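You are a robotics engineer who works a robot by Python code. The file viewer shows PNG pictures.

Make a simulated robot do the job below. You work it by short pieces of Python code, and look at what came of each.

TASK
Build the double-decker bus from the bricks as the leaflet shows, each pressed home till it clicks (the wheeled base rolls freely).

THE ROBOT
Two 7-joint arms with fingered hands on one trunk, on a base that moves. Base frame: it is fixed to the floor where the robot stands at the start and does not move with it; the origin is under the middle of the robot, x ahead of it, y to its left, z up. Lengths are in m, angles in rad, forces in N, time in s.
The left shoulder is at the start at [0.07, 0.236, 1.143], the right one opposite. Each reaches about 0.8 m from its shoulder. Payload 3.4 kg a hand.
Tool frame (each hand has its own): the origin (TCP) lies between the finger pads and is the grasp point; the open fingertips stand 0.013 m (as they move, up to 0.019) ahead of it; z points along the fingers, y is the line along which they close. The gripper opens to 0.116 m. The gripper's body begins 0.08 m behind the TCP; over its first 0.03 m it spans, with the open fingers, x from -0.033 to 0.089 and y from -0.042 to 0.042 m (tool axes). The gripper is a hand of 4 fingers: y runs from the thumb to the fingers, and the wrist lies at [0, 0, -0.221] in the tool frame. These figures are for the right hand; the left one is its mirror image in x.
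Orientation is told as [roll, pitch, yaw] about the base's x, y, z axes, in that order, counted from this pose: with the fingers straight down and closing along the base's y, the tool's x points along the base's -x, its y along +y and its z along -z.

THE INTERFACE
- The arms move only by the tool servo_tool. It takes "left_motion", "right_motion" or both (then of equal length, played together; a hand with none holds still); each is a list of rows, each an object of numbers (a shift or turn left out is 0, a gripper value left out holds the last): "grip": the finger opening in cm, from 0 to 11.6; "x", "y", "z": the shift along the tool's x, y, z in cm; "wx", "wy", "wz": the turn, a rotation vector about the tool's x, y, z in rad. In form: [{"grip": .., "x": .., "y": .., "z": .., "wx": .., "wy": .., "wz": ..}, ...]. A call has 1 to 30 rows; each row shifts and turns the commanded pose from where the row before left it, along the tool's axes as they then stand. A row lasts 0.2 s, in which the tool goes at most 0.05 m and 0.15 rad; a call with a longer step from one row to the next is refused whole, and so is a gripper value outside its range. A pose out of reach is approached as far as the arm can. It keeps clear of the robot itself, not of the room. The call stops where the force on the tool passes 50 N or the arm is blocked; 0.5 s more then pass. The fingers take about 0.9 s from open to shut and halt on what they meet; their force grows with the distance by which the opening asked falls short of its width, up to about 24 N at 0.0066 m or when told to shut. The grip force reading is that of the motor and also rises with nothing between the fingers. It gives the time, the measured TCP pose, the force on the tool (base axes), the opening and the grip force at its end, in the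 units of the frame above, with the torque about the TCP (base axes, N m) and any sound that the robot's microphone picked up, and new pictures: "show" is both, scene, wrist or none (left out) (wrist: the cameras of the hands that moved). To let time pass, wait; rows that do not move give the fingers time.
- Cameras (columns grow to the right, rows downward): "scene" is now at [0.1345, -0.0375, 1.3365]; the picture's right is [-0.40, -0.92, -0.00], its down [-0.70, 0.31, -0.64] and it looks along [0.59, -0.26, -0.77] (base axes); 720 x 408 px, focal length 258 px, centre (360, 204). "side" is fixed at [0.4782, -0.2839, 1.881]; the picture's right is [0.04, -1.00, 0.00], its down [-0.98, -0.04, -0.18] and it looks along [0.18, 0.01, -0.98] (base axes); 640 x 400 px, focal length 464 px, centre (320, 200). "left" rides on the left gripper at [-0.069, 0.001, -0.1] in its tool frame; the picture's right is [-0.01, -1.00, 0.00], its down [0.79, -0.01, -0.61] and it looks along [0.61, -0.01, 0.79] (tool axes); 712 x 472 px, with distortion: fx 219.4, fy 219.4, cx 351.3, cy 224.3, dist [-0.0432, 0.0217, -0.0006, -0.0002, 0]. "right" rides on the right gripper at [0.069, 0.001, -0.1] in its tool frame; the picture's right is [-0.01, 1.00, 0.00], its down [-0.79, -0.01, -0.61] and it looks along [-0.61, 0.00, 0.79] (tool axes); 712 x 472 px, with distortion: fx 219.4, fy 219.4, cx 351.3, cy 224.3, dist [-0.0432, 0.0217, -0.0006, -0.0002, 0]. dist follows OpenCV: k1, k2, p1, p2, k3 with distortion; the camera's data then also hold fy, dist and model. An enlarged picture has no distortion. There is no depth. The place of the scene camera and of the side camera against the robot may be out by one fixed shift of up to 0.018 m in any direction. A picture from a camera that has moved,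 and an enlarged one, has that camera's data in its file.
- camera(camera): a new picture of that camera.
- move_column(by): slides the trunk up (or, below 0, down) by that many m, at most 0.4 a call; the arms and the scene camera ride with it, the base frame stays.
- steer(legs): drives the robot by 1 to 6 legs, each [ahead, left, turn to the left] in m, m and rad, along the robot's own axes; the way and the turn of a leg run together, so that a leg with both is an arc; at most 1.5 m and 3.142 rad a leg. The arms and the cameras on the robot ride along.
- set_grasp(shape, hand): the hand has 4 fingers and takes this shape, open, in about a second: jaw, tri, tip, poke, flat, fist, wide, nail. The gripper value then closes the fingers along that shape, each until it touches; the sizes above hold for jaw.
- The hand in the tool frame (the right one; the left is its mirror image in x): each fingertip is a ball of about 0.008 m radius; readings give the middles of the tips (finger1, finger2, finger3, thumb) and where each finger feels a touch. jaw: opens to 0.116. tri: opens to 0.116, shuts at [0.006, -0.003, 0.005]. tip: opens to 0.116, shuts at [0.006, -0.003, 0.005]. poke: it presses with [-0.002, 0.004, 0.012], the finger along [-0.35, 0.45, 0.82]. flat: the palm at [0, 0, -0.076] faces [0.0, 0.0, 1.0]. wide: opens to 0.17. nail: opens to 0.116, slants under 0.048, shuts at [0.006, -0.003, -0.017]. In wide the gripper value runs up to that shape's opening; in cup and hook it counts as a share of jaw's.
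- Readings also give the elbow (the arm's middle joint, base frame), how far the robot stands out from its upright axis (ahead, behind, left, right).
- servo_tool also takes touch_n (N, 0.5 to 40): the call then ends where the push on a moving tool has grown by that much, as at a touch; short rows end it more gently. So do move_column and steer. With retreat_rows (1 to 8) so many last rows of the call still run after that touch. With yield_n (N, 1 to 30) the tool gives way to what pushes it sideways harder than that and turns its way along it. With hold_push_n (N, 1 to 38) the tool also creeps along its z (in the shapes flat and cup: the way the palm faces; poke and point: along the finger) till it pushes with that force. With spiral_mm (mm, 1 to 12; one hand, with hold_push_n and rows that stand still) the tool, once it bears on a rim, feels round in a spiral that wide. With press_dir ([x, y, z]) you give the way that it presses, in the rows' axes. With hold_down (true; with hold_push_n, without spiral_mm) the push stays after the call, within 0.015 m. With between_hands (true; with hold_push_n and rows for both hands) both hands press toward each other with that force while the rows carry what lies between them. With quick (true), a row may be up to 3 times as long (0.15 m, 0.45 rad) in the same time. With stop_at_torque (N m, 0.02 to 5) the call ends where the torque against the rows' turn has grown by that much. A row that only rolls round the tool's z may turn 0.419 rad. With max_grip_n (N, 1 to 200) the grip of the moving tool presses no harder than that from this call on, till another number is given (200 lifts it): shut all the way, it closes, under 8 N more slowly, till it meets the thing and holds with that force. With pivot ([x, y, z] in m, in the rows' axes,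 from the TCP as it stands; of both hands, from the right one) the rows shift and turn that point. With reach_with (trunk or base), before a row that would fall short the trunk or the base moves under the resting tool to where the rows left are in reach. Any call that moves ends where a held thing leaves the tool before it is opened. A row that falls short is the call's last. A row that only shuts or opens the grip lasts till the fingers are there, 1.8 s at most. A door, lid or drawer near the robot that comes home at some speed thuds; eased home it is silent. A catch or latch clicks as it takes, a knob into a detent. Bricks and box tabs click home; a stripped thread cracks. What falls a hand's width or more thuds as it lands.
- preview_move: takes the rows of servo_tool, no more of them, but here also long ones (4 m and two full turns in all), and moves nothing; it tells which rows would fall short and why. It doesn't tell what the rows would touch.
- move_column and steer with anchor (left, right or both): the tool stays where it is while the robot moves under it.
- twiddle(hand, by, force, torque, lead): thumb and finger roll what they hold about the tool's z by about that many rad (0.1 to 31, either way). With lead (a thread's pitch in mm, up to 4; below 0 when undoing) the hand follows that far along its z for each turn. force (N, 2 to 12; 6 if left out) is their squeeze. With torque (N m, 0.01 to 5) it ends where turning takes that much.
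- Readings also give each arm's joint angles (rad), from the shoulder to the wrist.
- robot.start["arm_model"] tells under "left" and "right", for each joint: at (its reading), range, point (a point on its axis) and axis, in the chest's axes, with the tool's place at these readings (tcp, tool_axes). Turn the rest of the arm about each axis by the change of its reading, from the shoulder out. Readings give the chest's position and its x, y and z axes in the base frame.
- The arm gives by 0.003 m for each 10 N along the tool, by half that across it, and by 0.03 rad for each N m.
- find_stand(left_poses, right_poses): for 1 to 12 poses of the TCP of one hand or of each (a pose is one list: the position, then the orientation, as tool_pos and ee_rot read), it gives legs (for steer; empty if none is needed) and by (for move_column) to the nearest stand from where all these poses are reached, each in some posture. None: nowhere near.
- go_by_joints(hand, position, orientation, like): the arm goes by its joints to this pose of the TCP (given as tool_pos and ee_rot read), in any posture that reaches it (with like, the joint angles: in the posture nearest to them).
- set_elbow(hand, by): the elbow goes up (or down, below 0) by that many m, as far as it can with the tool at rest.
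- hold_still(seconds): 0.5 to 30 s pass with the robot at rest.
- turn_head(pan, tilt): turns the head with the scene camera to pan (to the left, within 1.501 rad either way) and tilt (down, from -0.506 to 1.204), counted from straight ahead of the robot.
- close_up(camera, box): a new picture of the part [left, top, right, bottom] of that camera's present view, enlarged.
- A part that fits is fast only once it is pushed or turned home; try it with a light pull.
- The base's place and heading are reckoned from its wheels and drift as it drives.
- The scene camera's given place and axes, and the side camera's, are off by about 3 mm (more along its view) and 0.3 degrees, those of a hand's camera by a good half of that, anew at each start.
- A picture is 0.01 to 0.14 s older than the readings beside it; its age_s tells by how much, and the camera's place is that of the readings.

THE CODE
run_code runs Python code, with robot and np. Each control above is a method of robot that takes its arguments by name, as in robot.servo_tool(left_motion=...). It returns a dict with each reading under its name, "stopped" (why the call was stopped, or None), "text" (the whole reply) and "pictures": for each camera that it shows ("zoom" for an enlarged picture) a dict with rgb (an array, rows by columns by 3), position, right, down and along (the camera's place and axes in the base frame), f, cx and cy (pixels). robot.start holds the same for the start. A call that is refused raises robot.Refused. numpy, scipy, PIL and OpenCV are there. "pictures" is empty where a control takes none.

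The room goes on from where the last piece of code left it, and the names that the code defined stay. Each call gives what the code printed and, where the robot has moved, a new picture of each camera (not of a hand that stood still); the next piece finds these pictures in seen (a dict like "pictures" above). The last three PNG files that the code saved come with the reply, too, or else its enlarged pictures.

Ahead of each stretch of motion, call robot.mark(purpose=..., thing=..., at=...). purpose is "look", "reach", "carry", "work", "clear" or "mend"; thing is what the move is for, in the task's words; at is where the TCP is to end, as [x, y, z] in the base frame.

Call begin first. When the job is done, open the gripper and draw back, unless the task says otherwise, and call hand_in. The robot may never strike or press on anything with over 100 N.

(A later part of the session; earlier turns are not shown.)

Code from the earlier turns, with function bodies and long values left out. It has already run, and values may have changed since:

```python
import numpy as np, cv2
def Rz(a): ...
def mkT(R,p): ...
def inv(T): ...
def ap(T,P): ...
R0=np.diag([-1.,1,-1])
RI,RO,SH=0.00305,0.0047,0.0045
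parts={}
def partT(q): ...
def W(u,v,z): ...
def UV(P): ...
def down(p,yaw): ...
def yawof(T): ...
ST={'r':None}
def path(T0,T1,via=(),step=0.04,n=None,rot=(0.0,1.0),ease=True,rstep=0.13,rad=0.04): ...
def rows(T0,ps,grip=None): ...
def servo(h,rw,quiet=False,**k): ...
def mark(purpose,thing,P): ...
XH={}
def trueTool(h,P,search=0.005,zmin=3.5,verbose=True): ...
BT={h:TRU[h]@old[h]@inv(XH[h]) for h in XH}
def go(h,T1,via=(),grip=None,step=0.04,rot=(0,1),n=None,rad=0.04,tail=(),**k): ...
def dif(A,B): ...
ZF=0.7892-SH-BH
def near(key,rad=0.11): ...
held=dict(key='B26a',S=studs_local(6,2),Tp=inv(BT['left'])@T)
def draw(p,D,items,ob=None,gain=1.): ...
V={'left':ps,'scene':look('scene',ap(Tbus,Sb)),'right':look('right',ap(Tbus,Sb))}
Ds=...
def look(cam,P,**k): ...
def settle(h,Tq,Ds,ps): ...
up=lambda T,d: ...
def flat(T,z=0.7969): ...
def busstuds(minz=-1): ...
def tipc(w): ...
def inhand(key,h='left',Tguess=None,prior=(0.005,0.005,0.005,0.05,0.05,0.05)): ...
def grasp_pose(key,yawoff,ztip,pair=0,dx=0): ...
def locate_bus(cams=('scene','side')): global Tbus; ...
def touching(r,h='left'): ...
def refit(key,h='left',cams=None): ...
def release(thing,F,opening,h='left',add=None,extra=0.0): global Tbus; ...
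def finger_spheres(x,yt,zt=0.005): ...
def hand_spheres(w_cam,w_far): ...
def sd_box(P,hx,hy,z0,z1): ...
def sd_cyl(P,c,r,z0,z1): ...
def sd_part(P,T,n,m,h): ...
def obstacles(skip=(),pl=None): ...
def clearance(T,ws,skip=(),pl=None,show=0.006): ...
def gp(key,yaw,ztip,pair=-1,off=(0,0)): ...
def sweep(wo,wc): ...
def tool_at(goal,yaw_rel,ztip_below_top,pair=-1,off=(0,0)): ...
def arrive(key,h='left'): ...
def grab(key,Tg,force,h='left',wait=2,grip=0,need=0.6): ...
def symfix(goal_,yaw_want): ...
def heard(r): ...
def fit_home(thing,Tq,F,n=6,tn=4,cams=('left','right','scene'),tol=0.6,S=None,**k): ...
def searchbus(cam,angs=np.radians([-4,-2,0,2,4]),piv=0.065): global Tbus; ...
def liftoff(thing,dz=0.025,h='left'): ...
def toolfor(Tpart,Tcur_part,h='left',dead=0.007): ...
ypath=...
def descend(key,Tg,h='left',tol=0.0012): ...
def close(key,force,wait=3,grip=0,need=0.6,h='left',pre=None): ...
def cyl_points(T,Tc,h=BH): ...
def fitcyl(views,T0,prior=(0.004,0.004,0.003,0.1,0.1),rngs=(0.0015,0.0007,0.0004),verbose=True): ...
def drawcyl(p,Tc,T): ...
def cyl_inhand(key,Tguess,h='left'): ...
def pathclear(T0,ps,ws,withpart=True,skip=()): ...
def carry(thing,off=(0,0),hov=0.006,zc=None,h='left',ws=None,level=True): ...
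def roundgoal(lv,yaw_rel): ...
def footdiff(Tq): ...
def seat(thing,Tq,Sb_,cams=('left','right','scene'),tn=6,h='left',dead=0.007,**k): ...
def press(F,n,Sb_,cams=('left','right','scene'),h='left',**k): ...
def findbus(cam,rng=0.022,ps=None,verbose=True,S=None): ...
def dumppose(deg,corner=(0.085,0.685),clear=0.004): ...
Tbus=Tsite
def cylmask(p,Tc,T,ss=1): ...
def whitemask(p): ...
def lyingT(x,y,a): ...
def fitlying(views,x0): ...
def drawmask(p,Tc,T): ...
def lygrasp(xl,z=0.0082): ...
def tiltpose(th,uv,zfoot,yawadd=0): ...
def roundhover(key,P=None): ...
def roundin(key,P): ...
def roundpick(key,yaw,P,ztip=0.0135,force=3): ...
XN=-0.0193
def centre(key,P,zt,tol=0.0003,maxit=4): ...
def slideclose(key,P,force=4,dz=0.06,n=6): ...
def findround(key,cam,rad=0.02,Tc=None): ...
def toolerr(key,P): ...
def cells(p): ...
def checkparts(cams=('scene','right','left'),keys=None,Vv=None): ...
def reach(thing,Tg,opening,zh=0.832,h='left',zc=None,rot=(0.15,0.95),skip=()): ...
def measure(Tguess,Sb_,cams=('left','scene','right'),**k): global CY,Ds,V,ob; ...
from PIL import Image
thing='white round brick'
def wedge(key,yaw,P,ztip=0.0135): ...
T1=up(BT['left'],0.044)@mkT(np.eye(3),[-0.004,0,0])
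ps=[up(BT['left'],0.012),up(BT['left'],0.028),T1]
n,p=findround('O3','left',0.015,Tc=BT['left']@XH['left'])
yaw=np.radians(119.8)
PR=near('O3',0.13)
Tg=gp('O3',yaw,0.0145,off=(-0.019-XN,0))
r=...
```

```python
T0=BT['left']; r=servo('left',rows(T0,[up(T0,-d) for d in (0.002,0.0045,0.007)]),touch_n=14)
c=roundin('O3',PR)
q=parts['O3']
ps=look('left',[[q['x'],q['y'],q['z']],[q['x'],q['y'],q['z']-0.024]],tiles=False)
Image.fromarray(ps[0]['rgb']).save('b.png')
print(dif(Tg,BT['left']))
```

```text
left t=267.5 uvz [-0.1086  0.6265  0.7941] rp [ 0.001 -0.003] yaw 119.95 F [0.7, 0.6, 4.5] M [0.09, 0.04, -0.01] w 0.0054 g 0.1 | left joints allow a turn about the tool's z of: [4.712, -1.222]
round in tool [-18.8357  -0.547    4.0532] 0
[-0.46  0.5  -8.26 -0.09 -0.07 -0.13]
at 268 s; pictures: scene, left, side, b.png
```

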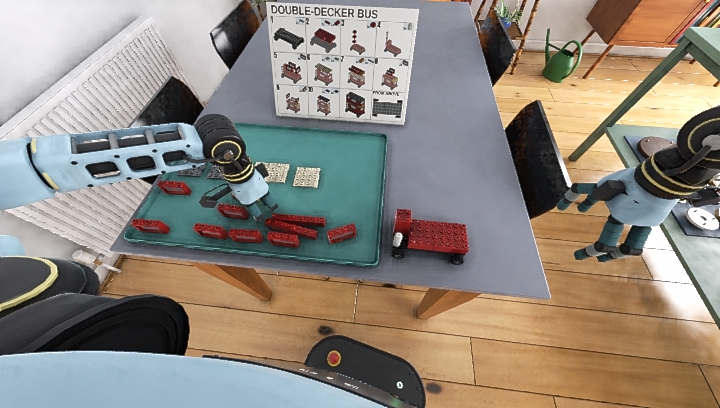

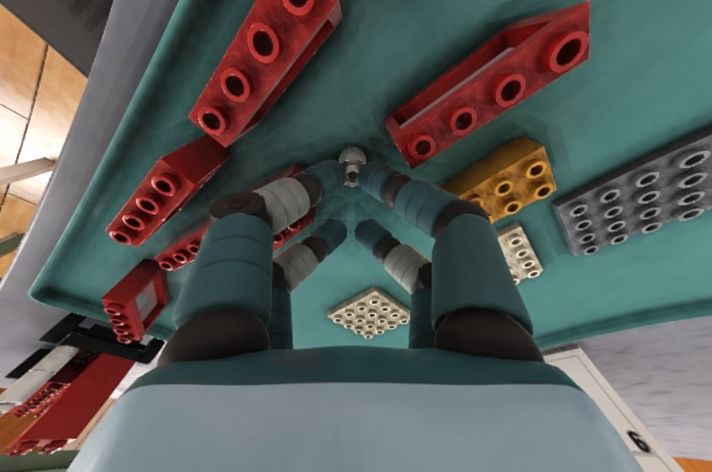

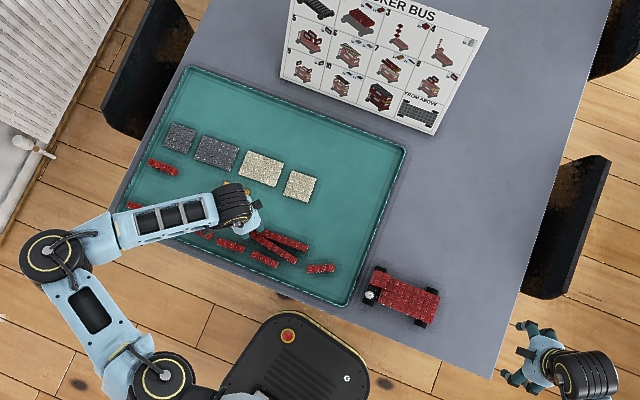

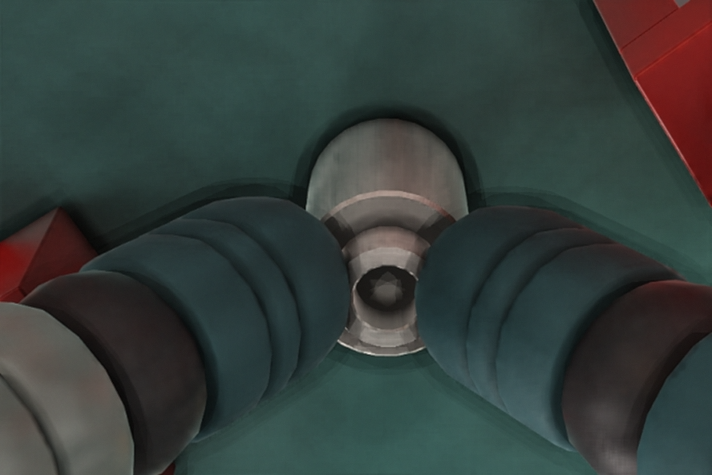

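```python
r=servo('left',[dict(z=0.2,x=0.01),dict(z=0.2,x=0.01),dict(z=0.2),dict(z=0.15)],touch_n=14)
c=roundin('O3',PR)
ps=look('left',[[q['x'],q['y'],q['z']],[q['x'],q['y'],q['z']-0.024]],tiles=False)
Image.fromarray(ps[0]['rgb']).save('b.png')
print(dif(Tg,BT['left']))
```

```text
left t=268.9 uvz [-0.1089  0.6274  0.7839] rp [ 0.001 -0.001] yaw 119.95 F [-0.9, 0.2, -1.2] M [0.01, -0.02, 0.0] w 0.0057 g 0.2 | left_touch: [[-0.0179, 0.0079, 0.0045], -, -, [-0.0171, -0.0088, 0.0044]] ; left joints allow a turn about the tool's z of: [4.712, -1.222]
round in tool [-17.0047   0.2002  -4.7574] 1
[-0.19  0.63  0.54 -0.12 -0.03 -0.11]
at 269 s; pictures: scene, left, side, b.png
```

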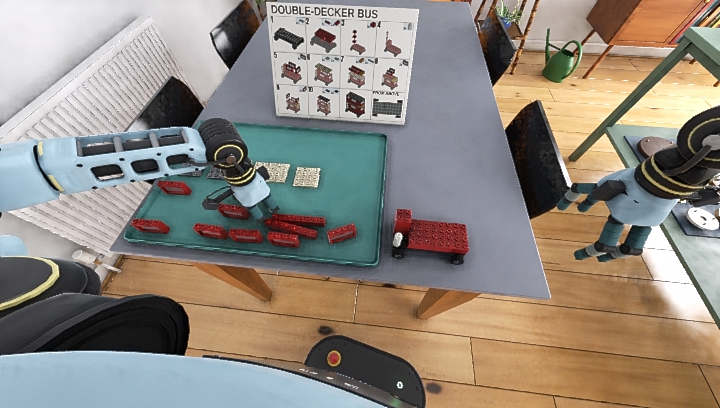

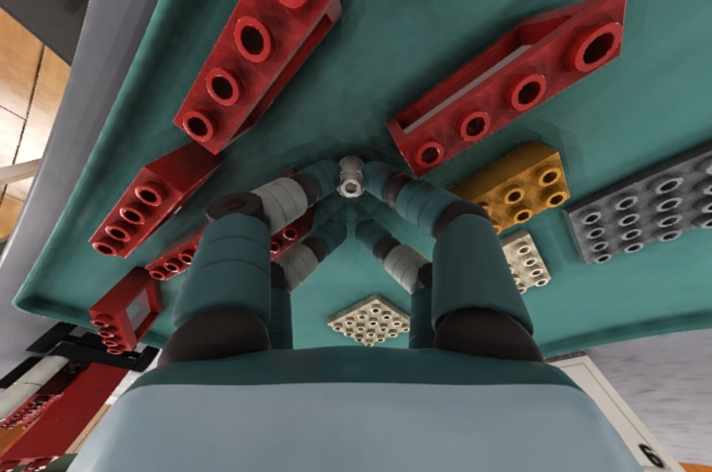

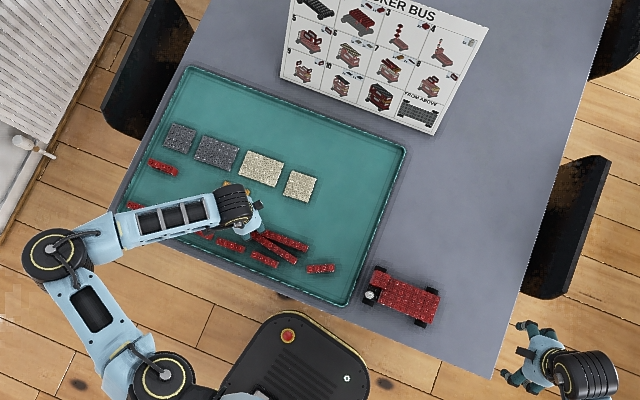

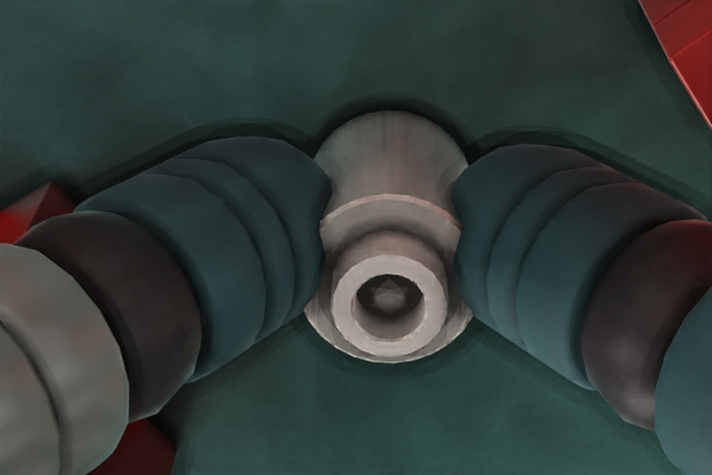

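```python
out=cyl_inhand('O3',partT(parts['O3']))
r=robot.hold_still(seconds=1.5); ST['r']=r
print(r['left_fingertips'],r.get('left_touch'),r['left_ft_force'])
c=roundin('O3',PR)
out=cyl_inhand('O3',partT(parts['O3']))
```

```text
cyl n [79] e 0.22 sd [0.09 0.11 0.25 0.17 0.17]
in tool [-0.0169  0.0002 -0.0046] axis [-0.0122  0.0022 -0.9999]
[[-0.0191, 0.0098, 0.0047], [0.019, 0.0099, 0.0053], [0.0189, -0.0103, 0.0052], [-0.0176, -0.0096, 0.0057]] None [0.8, -0.2, 0.4]
round in tool [-17.1385   0.3688  -5.1599] 0
cyl n [17] e 0.60 sd [0.55 0.61 1.5  1.42 1.47]
in tool [-0.0177  0.0006 -0.0037] axis [-0.0702  0.0445 -0.9965]
at 270 s; pictures: scene, side, 1340_zoom.png, 1342_zoom.png, 1344_zoom.png
```

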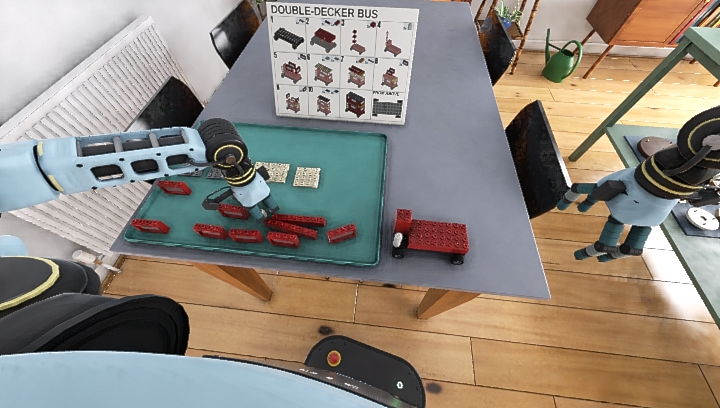

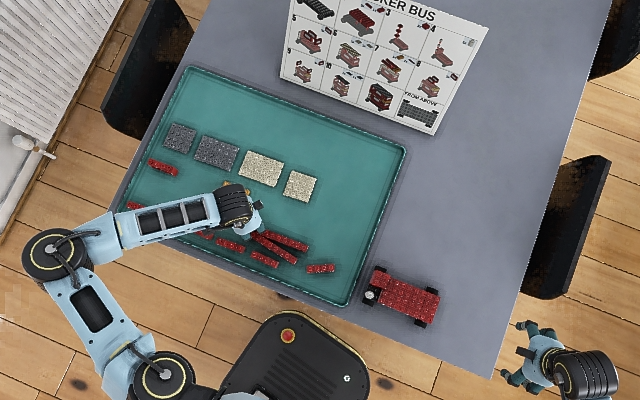

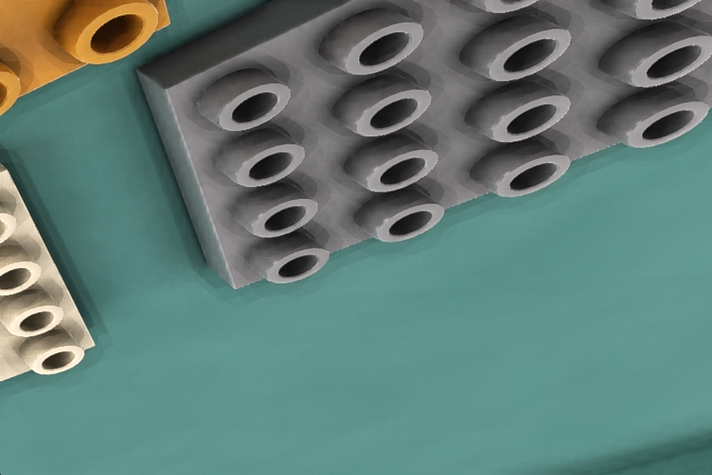

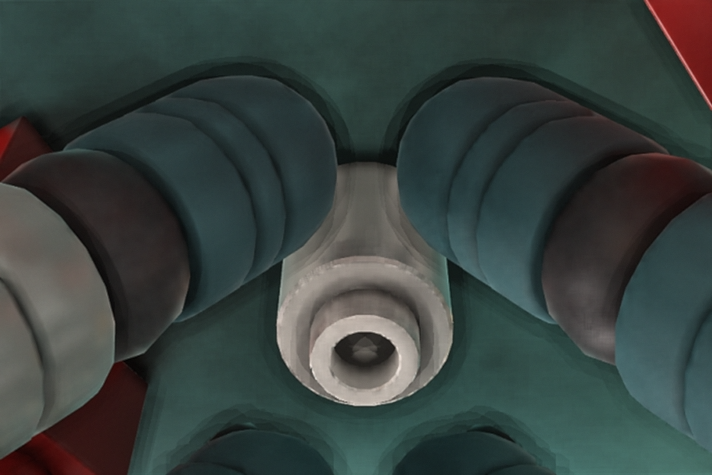

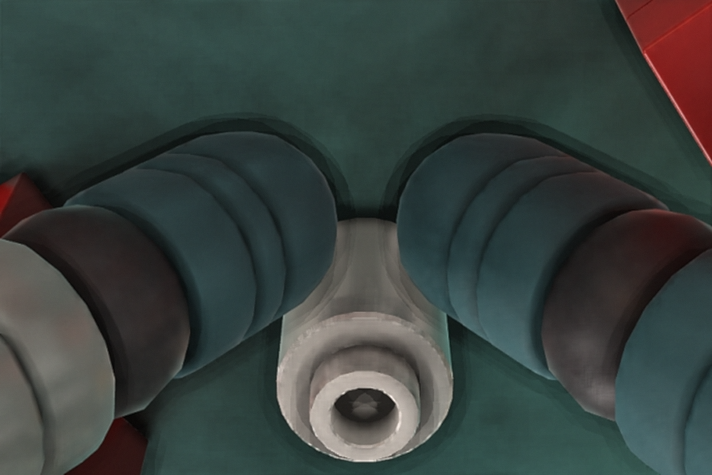

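```python
q=parts['O3']; P_=ap(BT['left'],[-0.006,0,0]); q.update(x=P_[0],y=P_[1])
n,p=findround('O3','left',0.008,Tc=BT['left']@XH['left'])
print(ap(inv(BT['left']),partT(parts['O3'])[:3,3])*1000)
for y in range(-110,190,10):
    c=clearance(gp('O3',np.radians(y),0.0145,off=(-0.019-XN,0)),[(0.007,0.0045)],skip=['O3'])
    print(y,{k:v for k,v in sorted(c.items(),key=lambda x:x[1])[:3]})
```

```text
findround left 1 [-0.1103  0.6219  0.7892] [0.1  0.05]
[-5.896   0.0552 -5.1562]
-110 {'f3-W2': -11.2, 'f2-W2': 3.5}
-100 {'f3-W2': -8.5, 'f2-W2': -3.4}
-90 {'f2-W2': -10.3, 'f3-W2': -1.9, 'th-Lb': 5.0}
-80 {'f2-W2': -13.2, 'th-Lb': 2.6, 'f3-W5': 4.4}
-70 {'f2-W2': -16.2, 'th-Lb': 0.6, 'f3-W5': 2.1}
-60 {'f2-W2': -12.2, 'th-Lb': -0.7, 'f3-W5': 1.2}
-50 {'f2-W2': -6.8, 'th-Lb': -0.5, 'f3-W5': 1.4}
-40 {'f2-W2': -0.1, 'th-Lb': 1.2, 'f3-W5': 2.8}
-30 {'f1-W2': -0.7, 'th-Lb': 3.6, 'th-La': 3.8}
-20 {'f1-W2': -3.8, 'f3-Lb': 0.3, 'th-La': 3.5}
-10 {'f3-Lb': -3.8, 'f1-W2': -3.3, 'th-La': 4.2}
0 {'f3-Lb': -7.9, 'f1-W2': -1.9, 'f2-W5': 4.0}
10 {'f3-Lb': -12.0, 'f1-W2': 0.2, 'f3-La': 1.0}
20 {'f3-Lb': -12.7, 'f3-La': -4.2, 'f2-Lb': -2.4}
30 {'f3-La': -9.1, 'f3-Lb': -7.5, 'f2-Lb': -6.8}
40 {'f3-La': -12.7, 'f2-Lb': -12.1, 'f3-Lb': -0.7}
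50 {'f2-Lb': -12.7, 'f3-La': -11.1, 'f2-La': -1.8}
60 {'f2-Lb': -9.4, 'f2-La': -7.7, 'f3-La': -4.2}
70 {'f2-La': -12.7, 'f2-Lb': -4.8, 'f3-La': 2.6}
80 {'f2-La': -11.1, 'f2-Lb': 0.8}
90 {'f2-La': -7.6, 'f1-Lb': 4.5}
100 {'f2-La': -1.7, 'f1-Lb': 2.2}
110 {'f1-Lb': 0.3, 'f2-La': 4.4}
120 {'f1-Lb': -0.8}
130 {'f1-Lb': -0.2, 'f1-La': 5.7}
140 {'f1-Lb': 1.6, 'f1-La': 4.4, 'th-W2': 4.6}
150 {'th-W2': -0.2, 'f1-La': 3.7, 'f1-Lb': 4.1}
160 {'th-W2': -3.6, 'f3-Y24': 2.8, 'f1-La': 3.5}
170 {'th-W2': -3.4, 'f3-Y24': -1.1, 'f1-La': 4.5}
180 {'th-W2': -2.1, 'f3-Y24': -0.3}
at 270 s; pictures: 1347_zoom.png
```

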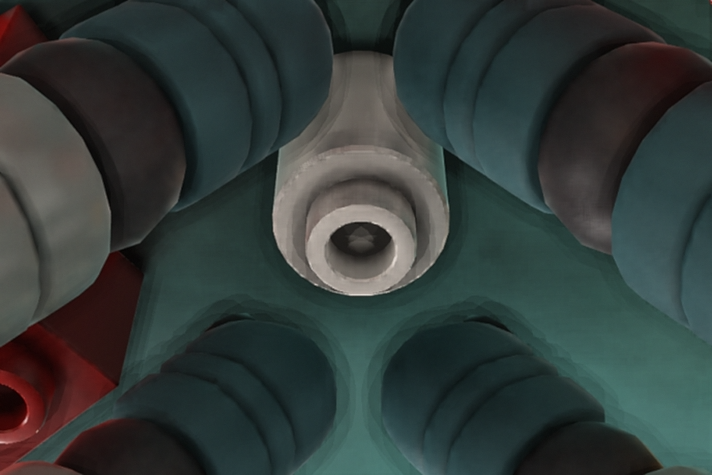

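```python
XN=-0.01915
yaw=np.radians(109); PR=near('O3',0.13)
Tg=gp('O3',yaw,0.0135,off=(-0.019-XN,0))
print(clearance(Tg,[(0.009,0.007)],skip=['O3']))
mark('mend',thing,Tg[:3,3])
T0=BT['left']; Ta=T0@mkT(np.eye(3),[-0.002,0,0])
ps=[up(Ta,0.008),up(Ta,0.022),up(Ta,0.036)]+path(up(Ta,0.036),up(Tg,0.052-0.0135),n=3)
r=servo('left',rows(T0,ps,{3:0.7})+[{}]*2); BT['left']=ps[-1]
BT['left']=trueTool('left',PR,search=0.004,verbose=False)
n,p=findround('O3','left',0.006,Tc=BT['left']@XH['left'])
print(ap(inv(BT['left']),partT(parts['O3'])[:3,3])*1000, r['left_fingertips'])
Image.fromarray(p['rgb']).save('a.png')
```

```text
{'f1-Lb': -0.6, 'f2-La': 2.5}
left t=272.2 uvz [-0.0975  0.6342  0.8214] rp [-0.002 -0.005] yaw 109.12 F [0.2, 0.3, -0.1] M [0.01, -0.01, 0.02] w 0.0068 g 0.0 | left joints allow a turn about the tool's z of: [4.538, -1.396]
findround left 1 [-0.1104  0.6219  0.7892] [-0.13 -0.05]
[-19.5697   0.1245  33.7671] [[-0.0188, 0.0108, 0.0043], [0.0193, 0.0118, 0.0048], [0.0187, -0.0121, 0.0054], [-0.0181, -0.0112, 0.0052]]
at 272 s; pictures: scene, left, side, a.png
```

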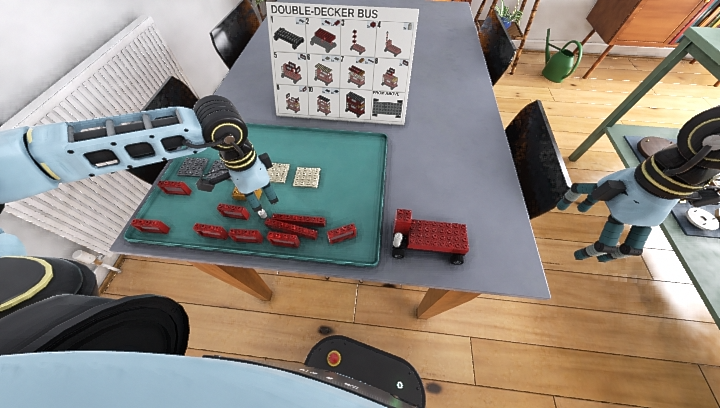

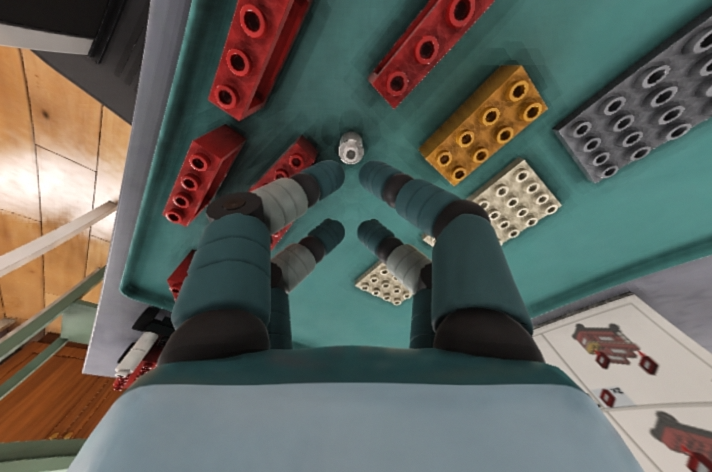

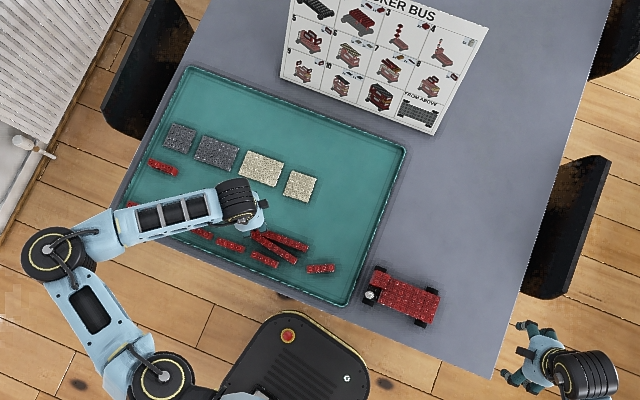

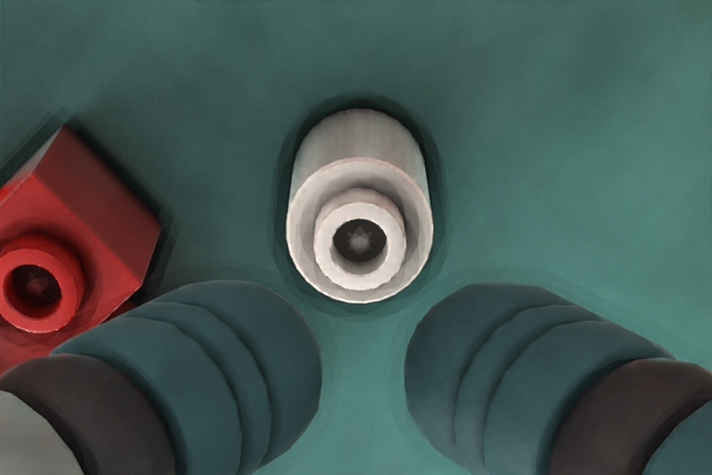

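```python
Tg=gp('O3',yaw,0.0135,off=(-0.019-XN,0))
mark('reach',thing,Tg[:3,3])
def down_to(zt,gain=1.0,n=2):
    T0=BT['left']; c=ap(inv(T0),partT(parts['O3'])[:3,3])
    e=np.array([c[0]-XN,c[1],0])*gain; dz=T0[2,3]-(ZF+0.005+zt)
    return [dict(x=e[0]*100/n,y=e[1]*100/n,z=dz*100/n)]*n
r=servo('left',down_to(0.040,0.7)); c=toolerr('O3',PR)
r=servo('left',down_to(0.0305,0.7)); c=toolerr('O3',PR)
if abs(c[0]-XN)<0.00035 and abs(c[1])<0.0006:
    r=servo('left',down_to(0.0138,0.7,7),touch_n=14); c=roundin('O3',PR)
    q=parts['O3']
    ps=look('left',[[q['x'],q['y'],q['z']],[q['x'],q['y'],q['z']-0.024]],tiles=False)
    Image.fromarray(ps[0]['rgb']).save('b.png')
```

```text
left t=273.2 uvz [-0.0983  0.6346  0.8104] rp [-0.002 -0.005] yaw 109.12 F [-0.5, -0.2, 0.8] M [0.0, 0.01, 0.01] w 0.0068 g 0.1 | left joints allow a turn about the tool's z of: [4.538, -1.396]
round in tool (map) [-19.4776  -0.1522  21.8255]
left t=274.0 uvz [-0.0971  0.6339  0.7993] rp [-0.002 -0.005] yaw 109.12 F [-1.0, -0.8, -0.6] M [-0.01, -0.03, -0.01] w 0.0068 g 0.1 | left joints allow a turn about the tool's z of: [4.538, -1.396]
round in tool (map) [-19.2429  -0.0934  11.8021]
left t=275.9 uvz [-0.0981  0.6353  0.7832] rp [-0.002 -0.005] yaw 109.12 F [0.6, -0.4, 0.3] M [-0.04, 0.02, 0.0] w 0.0072 g 0.0 | left joints allow a turn about the tool's z of: [4.538, -1.396]
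round in tool [-18.1238   0.0565  -5.2732] 1
at 276 s; pictures: scene, left, side, b.png
```

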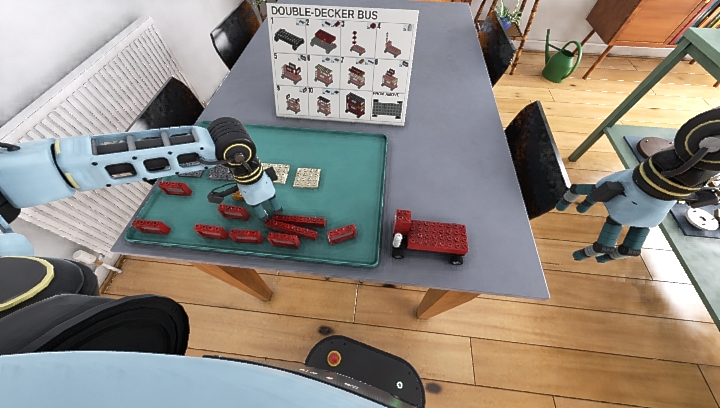

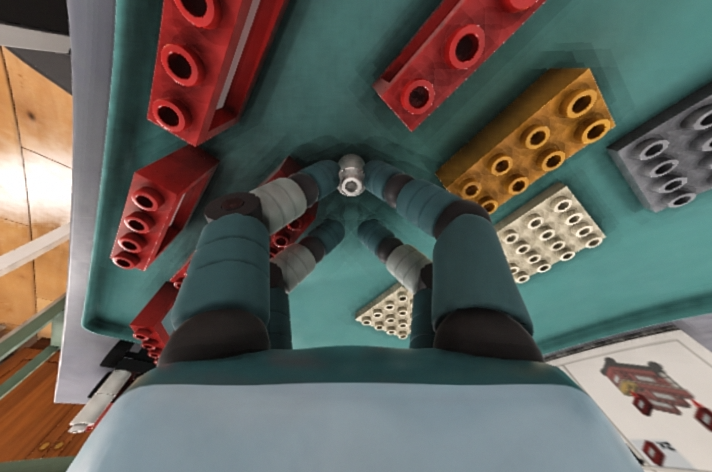

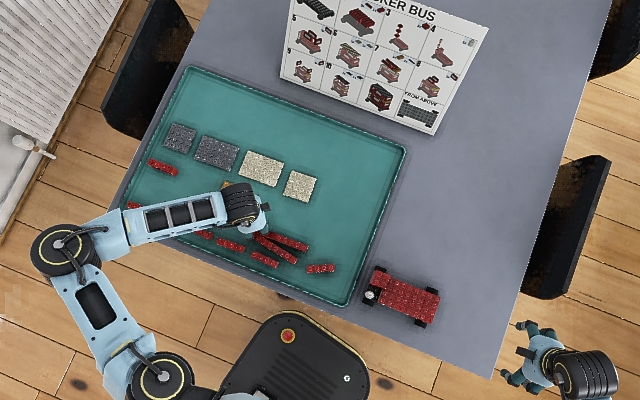

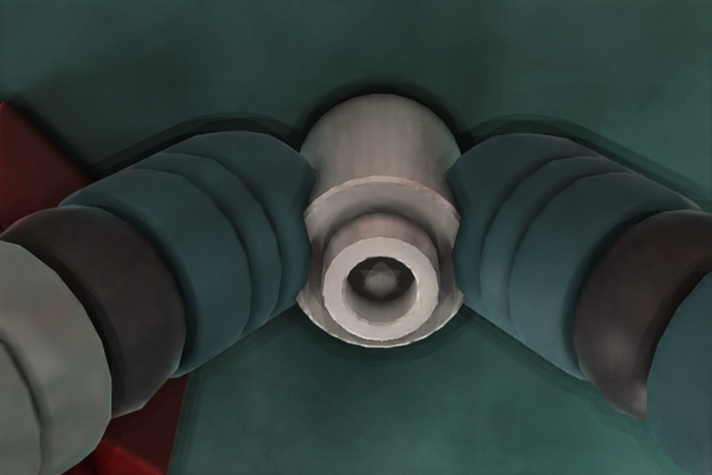

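```python
print(ap(inv(BT['left']),W(-0.1104,0.6219,0.7892))*1000)
r=robot.hold_still(seconds=1.0); ST['r']=r
print(r['left_fingertips'],r.get('left_touch'),r['left_ft_force'])
c=roundin('O3',PR)
q=parts['O3']
ps=look('left',[[q['x'],q['y'],q['z']],[q['x'],q['y'],q['z']-0.024]],tiles=False)
Image.fromarray(ps[0]['rgb']).save('b.png')
```

```text
[-19.1035   0.2734  -5.2452]
[[-0.019, 0.0116, 0.0053], [0.0193, 0.0118, 0.0048], [0.0187, -0.0121, 0.0054], [-0.0181, -0.0114, 0.0047]] None [-0.6, 0.3, 0.6]
round in tool [-17.7199   0.0015  -5.3946] 1
at 277 s; pictures: scene, side, b.png
```

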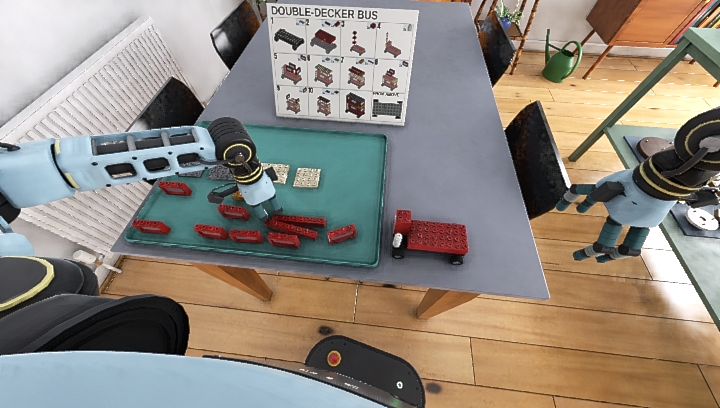

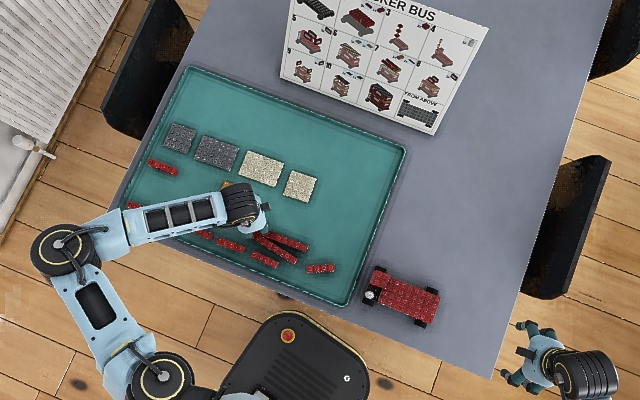

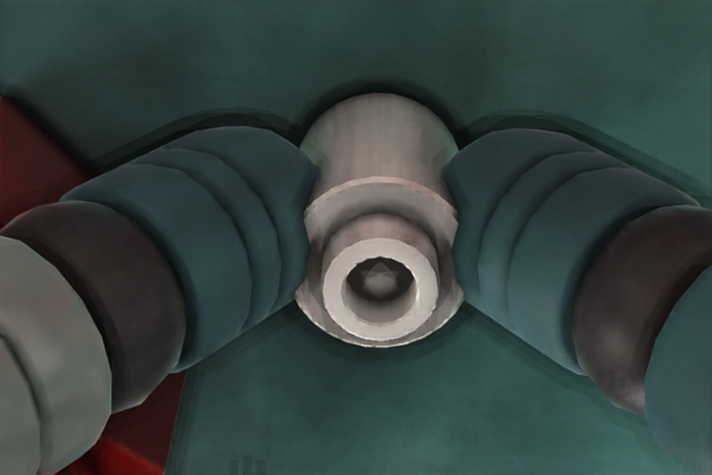

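```python
r=robot.hold_still(seconds=1.0); ST['r']=r
print(r['left_fingertips'],r.get('left_touch'),r['left_ft_force'])
c=roundin('O3',PR)
q=parts['O3']
ps=look('left',[[q['x'],q['y'],q['z']],[q['x'],q['y'],q['z']-0.024]],tiles=False)
Image.fromarray(ps[0]['rgb']).save('b.png')
```

```text
[[-0.019, 0.0116, 0.0053], [0.0193, 0.0118, 0.0048], [0.0187, -0.0121, 0.0054], [-0.0181, -0.0114, 0.0047]] None [-0.8, -0.6, -0.1]
round in tool [-17.7193  -0.0027  -5.3831] 1
at 278 s; pictures: scene, side, b.png
```

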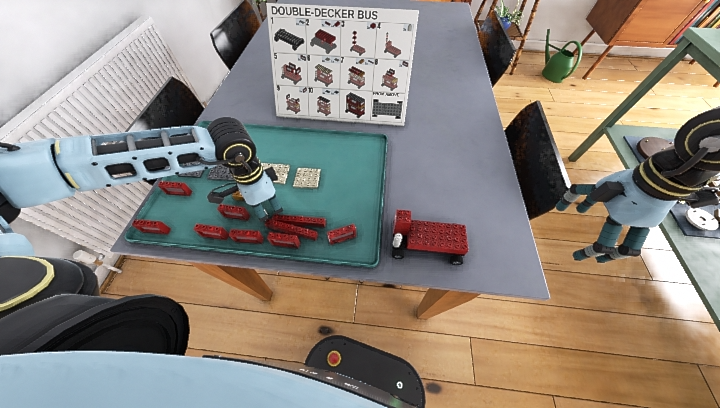

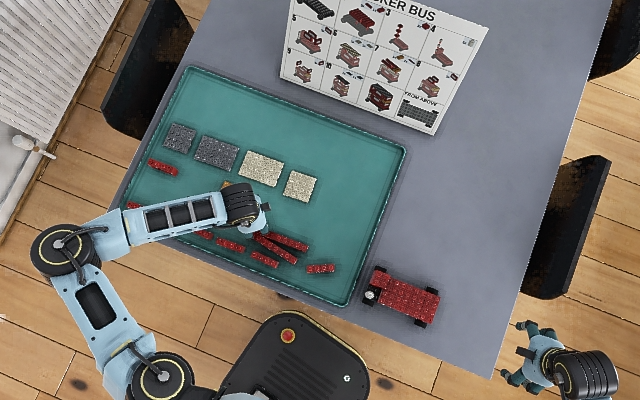

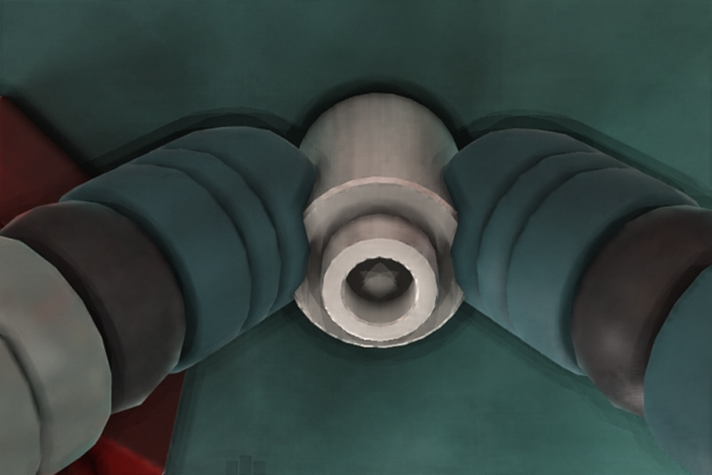

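```python
out=cyl_inhand('O3',partT(parts['O3']))
print(locate_bus())
goal=roundgoal(2,np.radians(105))
Th=Tbus@goal@inv(held['Tp'])
print(np.degrees(yawof(Th)), clearance(Th,[(0.009,0.007),(0.022,0.022)],skip=['O3']))
mark('carry',thing,Th[:3,3])
r=go('left',up(BT['left'],0.008),n=2)
out=cyl_inhand('O3',BT['left']@held['Tp'])
```

```text
cyl n [80] e 0.20 sd [0.1  0.09 0.24 0.16 0.16]
in tool [-0.0177  0.     -0.0053] axis [-0.0111 -0.0036 -0.9999]
bus scene 37 0.13 peak 25.4/21.0 [0.2916 0.5974 0.7961] [ 0.07  0.02 -0.8  -0.18 -0.16 -0.  ]
bus side 37 0.16 peak 22.1/18.0 [0.2916 0.597  0.7951] [ 0.15 -0.45 -1.84 -0.01 -0.15  0.06]
True
-4.88399093618617 {'f1-@O2': 3.8, 'th-@O2': 3.9}
left t=278.9 uvz [-0.0985  0.6343  0.7913] rp [-0.002 -0.005] yaw 109.12 F [-0.6, -0.3, 0.7] M [0.03, 0.03, -0.01] w 0.0071 g 0.0 | left joints allow a turn about the tool's z of: [4.538, -1.396]
cyl n [80] e 0.20 sd [0.1  0.09 0.24 0.16 0.17]
in tool [-0.0176 -0.     -0.0053] axis [-0.0056 -0.0041 -1.    ]
at 279 s; pictures: scene, left, side, 1444_zoom.png, 1446_zoom.png, 1449_zoom.png
```

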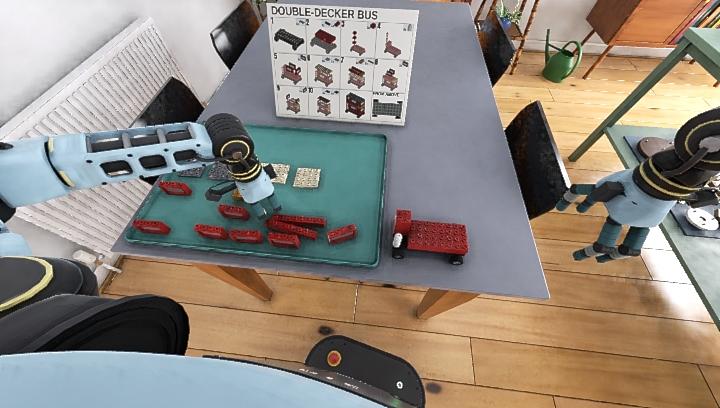

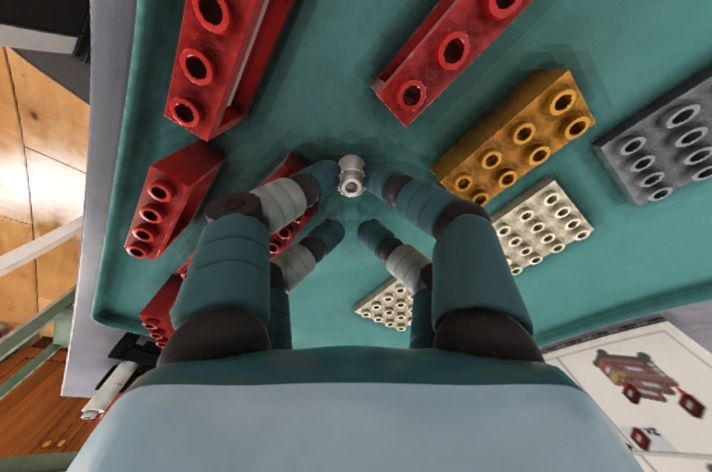

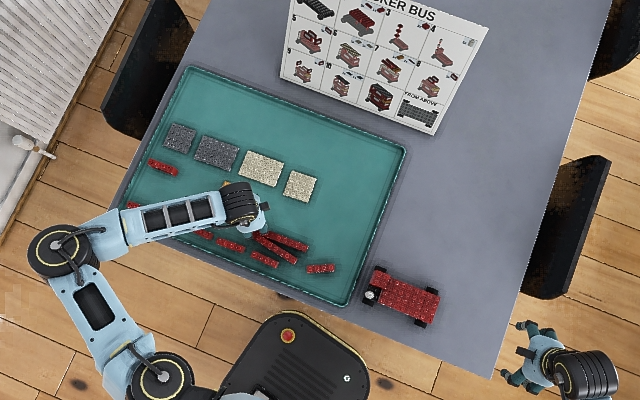

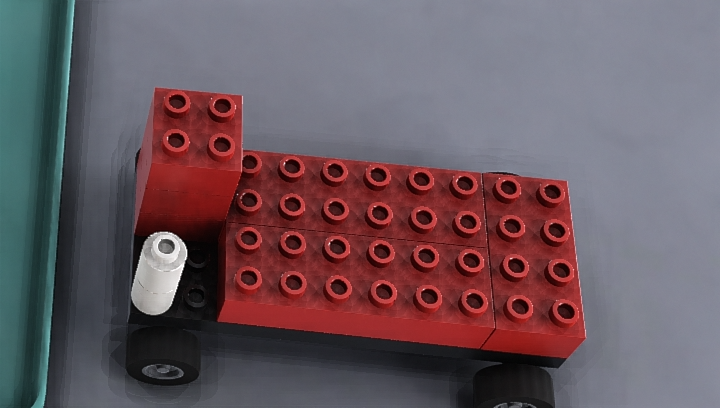

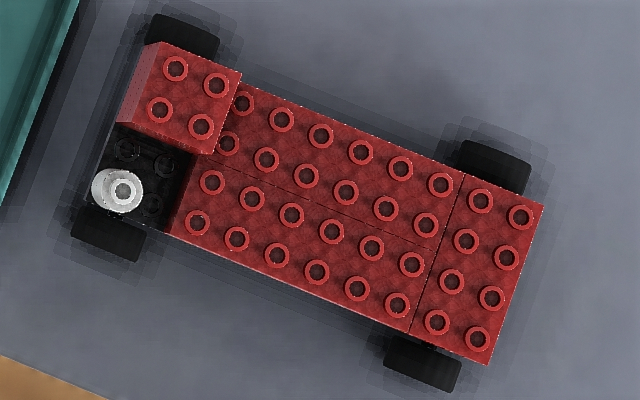

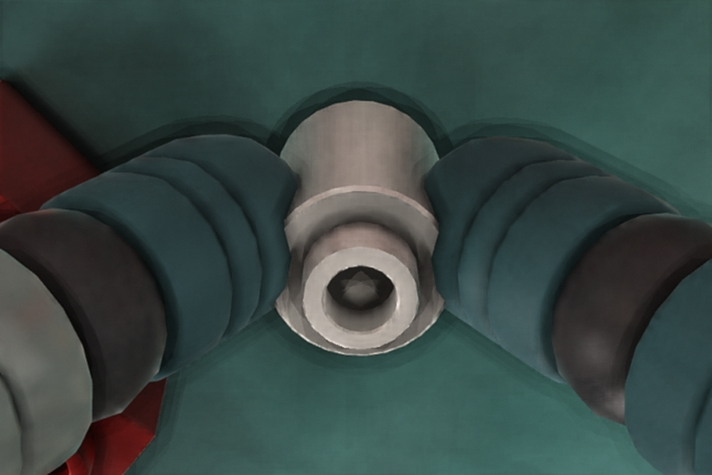

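```python
T0=BT['left']; p0=T0[:3,3]
Tm=down(W(0.11,0.625,0.842),np.radians(0))
ps=ypath(T0,Tm,[[p0[0],p0[1],0.828],W(0.0,0.655,0.828)],step=0.03,rot=(0.15,1.0),rad=0.025)
print(len(ps),pathclear(T0,ps,(0.008,0.007),skip=['O3']))
c=pathclear(T0,ps[3:],(0.008,0.007),skip=['O3']); print(pathclear(ps[2],ps[3:],(0.008,0.007),skip=['O3']))
```

```text
18 (np.float64(0.00543342160267171), 'Lb', 0, 18)
(np.float64(0.019811008811107783), 'La', 0, 15)
at 279 s; pictures: none, as the robot has not moved
```

```python
r=servo('left',rows(T0,ps)); BT['left']=Tm
out=cyl_inhand('O3',BT['left']@held['Tp'])
```

```text
left t=283.9 uvz [0.1066 0.6235 0.8413] rp [ 0.002 -0.007] yaw -0.14 F [0.1, 0.3, 0.8] M [0.0, 0.05, -0.03] w 0.0071 g 0.1 | left joints allow a turn about the tool's z of: [3.142, -2.967]
cyl n [79] e 0.30 sd [0.11 0.09 0.26 0.17 0.18]
in tool [-0.0176 -0.0001 -0.0053] axis [-0.0019 -0.0054 -1.    ]
at 284 s; pictures: scene, left, side, 1453_zoom.png
```

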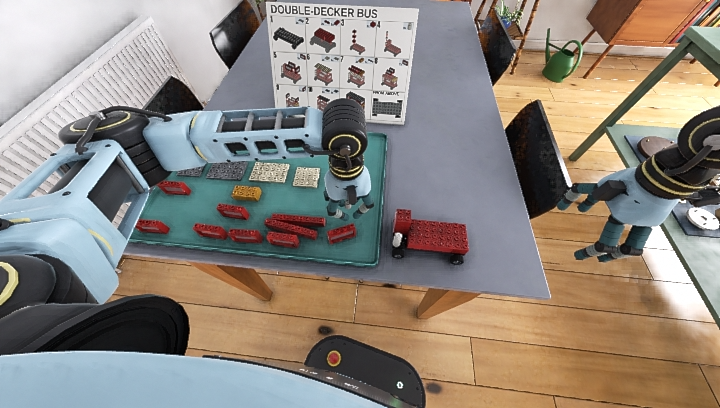

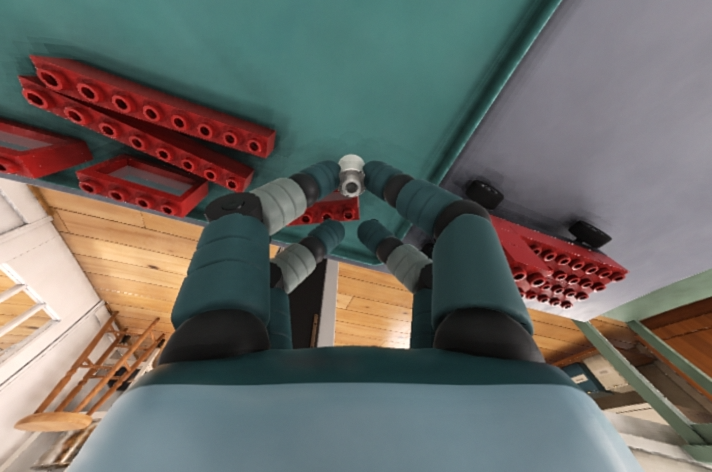

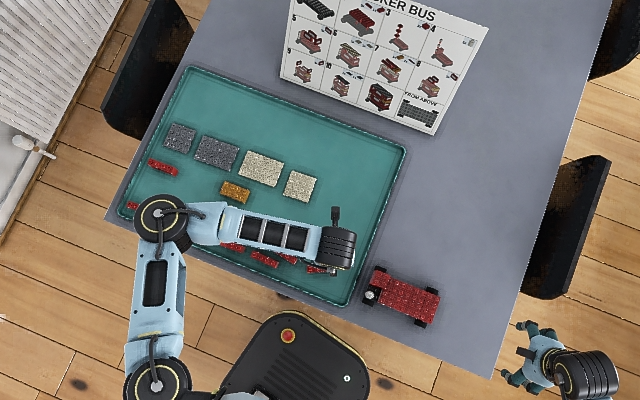

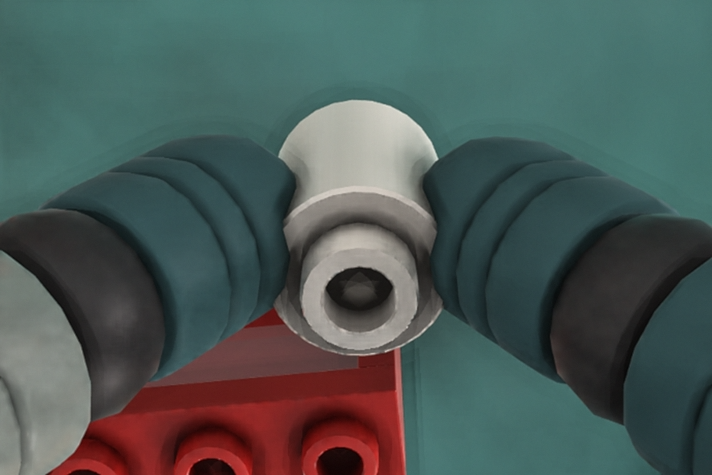

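```python
goal=roundgoal(2,np.radians(105))
Tp_=Tbus@mkT(np.eye(3),[0,0,SH+0.005])@goal
Th=Tp_@inv(held['Tp']); Rl=Rz(yawof(Th))@R0; Th=mkT(Rl,Tp_[:3,3]-Rl@held['Tp'][:3,3])
T0=BT['left']; pu=UV(Th[:3,3])
ps=ypath(T0,Th,[W(pu[0]-0.055,pu[1]+0.012,Th[2,3]+0.02),[Th[0,3],Th[1,3],Th[2,3]+0.02]],step=0.03,rot=(0,0.8),rad=0.015)
c=pathclear(T0,ps,(0.008,0.007),skip=['O3']); print(len(ps),c)
assert c[0]>0.003
r=servo('left',rows(T0,ps)); BT['left']=Th
Tq=measure(Tp_,busstuds())
Image.fromarray(CY[0]).save('a.png')
```

```text
7 (np.float64(0.004986706107649064), '@O2', 6, 7)
left t=285.8 uvz [0.2221 0.5549 0.859 ] rp [ 0.007 -0.009] yaw -4.84 F [-0.2, -0.2, 0.0] M [0.0, -0.01, -0.02] w 0.0071 g 0.1 | left joints allow a turn about the tool's z of: [3.316, -2.793]
cyl n [75] e 0.41 sd [0.12 0.1  0.3  0.18 0.19]
rel(bus axes) [-0.21 -3.36  9.76  1.01  1.31 -0.04] foot [-0.7458 -2.9407  9.7716] in tool [-17.4504  -0.0632  -5.1465] nb 38
at 286 s; pictures: scene, left, side, a.png
```

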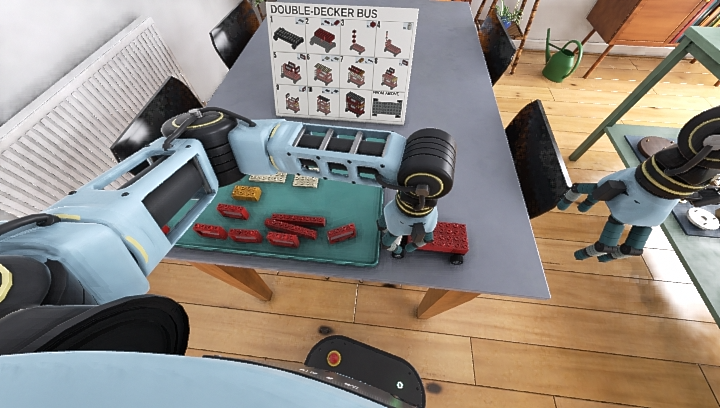

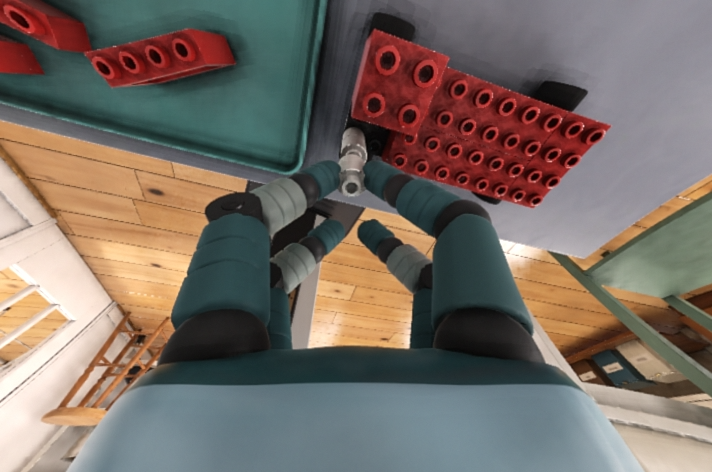

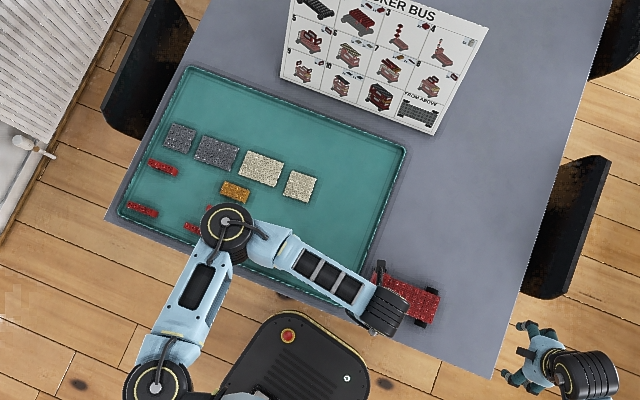

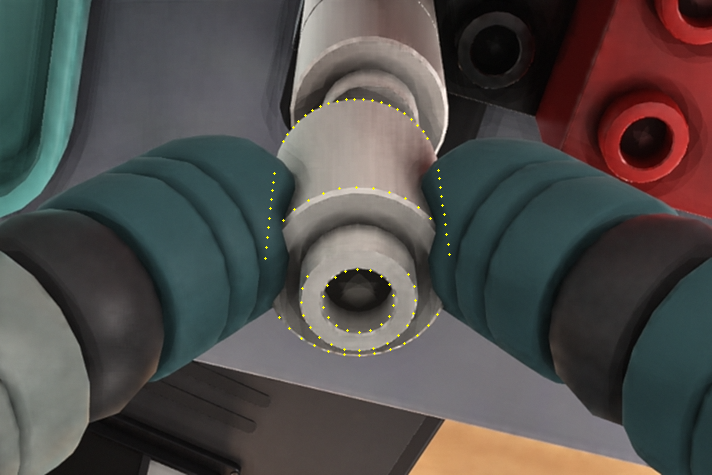

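```python
def hover(thing,Tq,z=0.0065,dead=0.007,cams=('left','right','scene'),h='left'):
    settle(h,Tq,Ds,V[h]); Tseat=toolfor(Tbus@goal,Tq,dead=dead)
    mark('work',thing,Tseat[:3,3])
    r=servo(h,rows(BT[h],path(BT[h],up(Tseat,z),n=2)),quiet=True)
    return measure(up(Tbus@goal,z),busstuds(),cams=cams)
Tq=hover(thing,Tq,dead=0.02)
d=footdiff(Tq); print(d)
if np.hypot(d[0],d[1])<1.3:
    Tq,d,r=seat(thing,Tq,busstuds(),tn=1.5,dead=0.02); print(d)
Image.fromarray(CY[0]).save('a.png')
```

```text
cyl n [78] e 0.36 sd [0.12 0.1  0.29 0.18 0.2 ]
rel(bus axes) [-0.16 -0.34  6.62  0.47  0.84 -0.06] foot [-0.5043 -0.1403  6.6237] in tool [-17.4353  -0.06    -5.1429] nb 35
[ 0.33 -0.4   6.62 -0.96  0.09 -0.06]
no touch [0.4, -0.2, 0.6] [0.01, -0.02, 0.0] []
cyl n [50] e 0.43 sd [0.26 0.22 0.6  0.3  0.29]
rel(bus axes) [ 1.44 -0.51 -2.54 -2.72  3.92 -0.02] foot [-0.177  -1.6339 -2.4556] in tool [-16.7623  -0.8432  -5.4639] nb 35
[ 1.56  0.5  -2.46 -2.47 -4.08 -0.02]
at 289 s; pictures: scene, left, side, a.png
```

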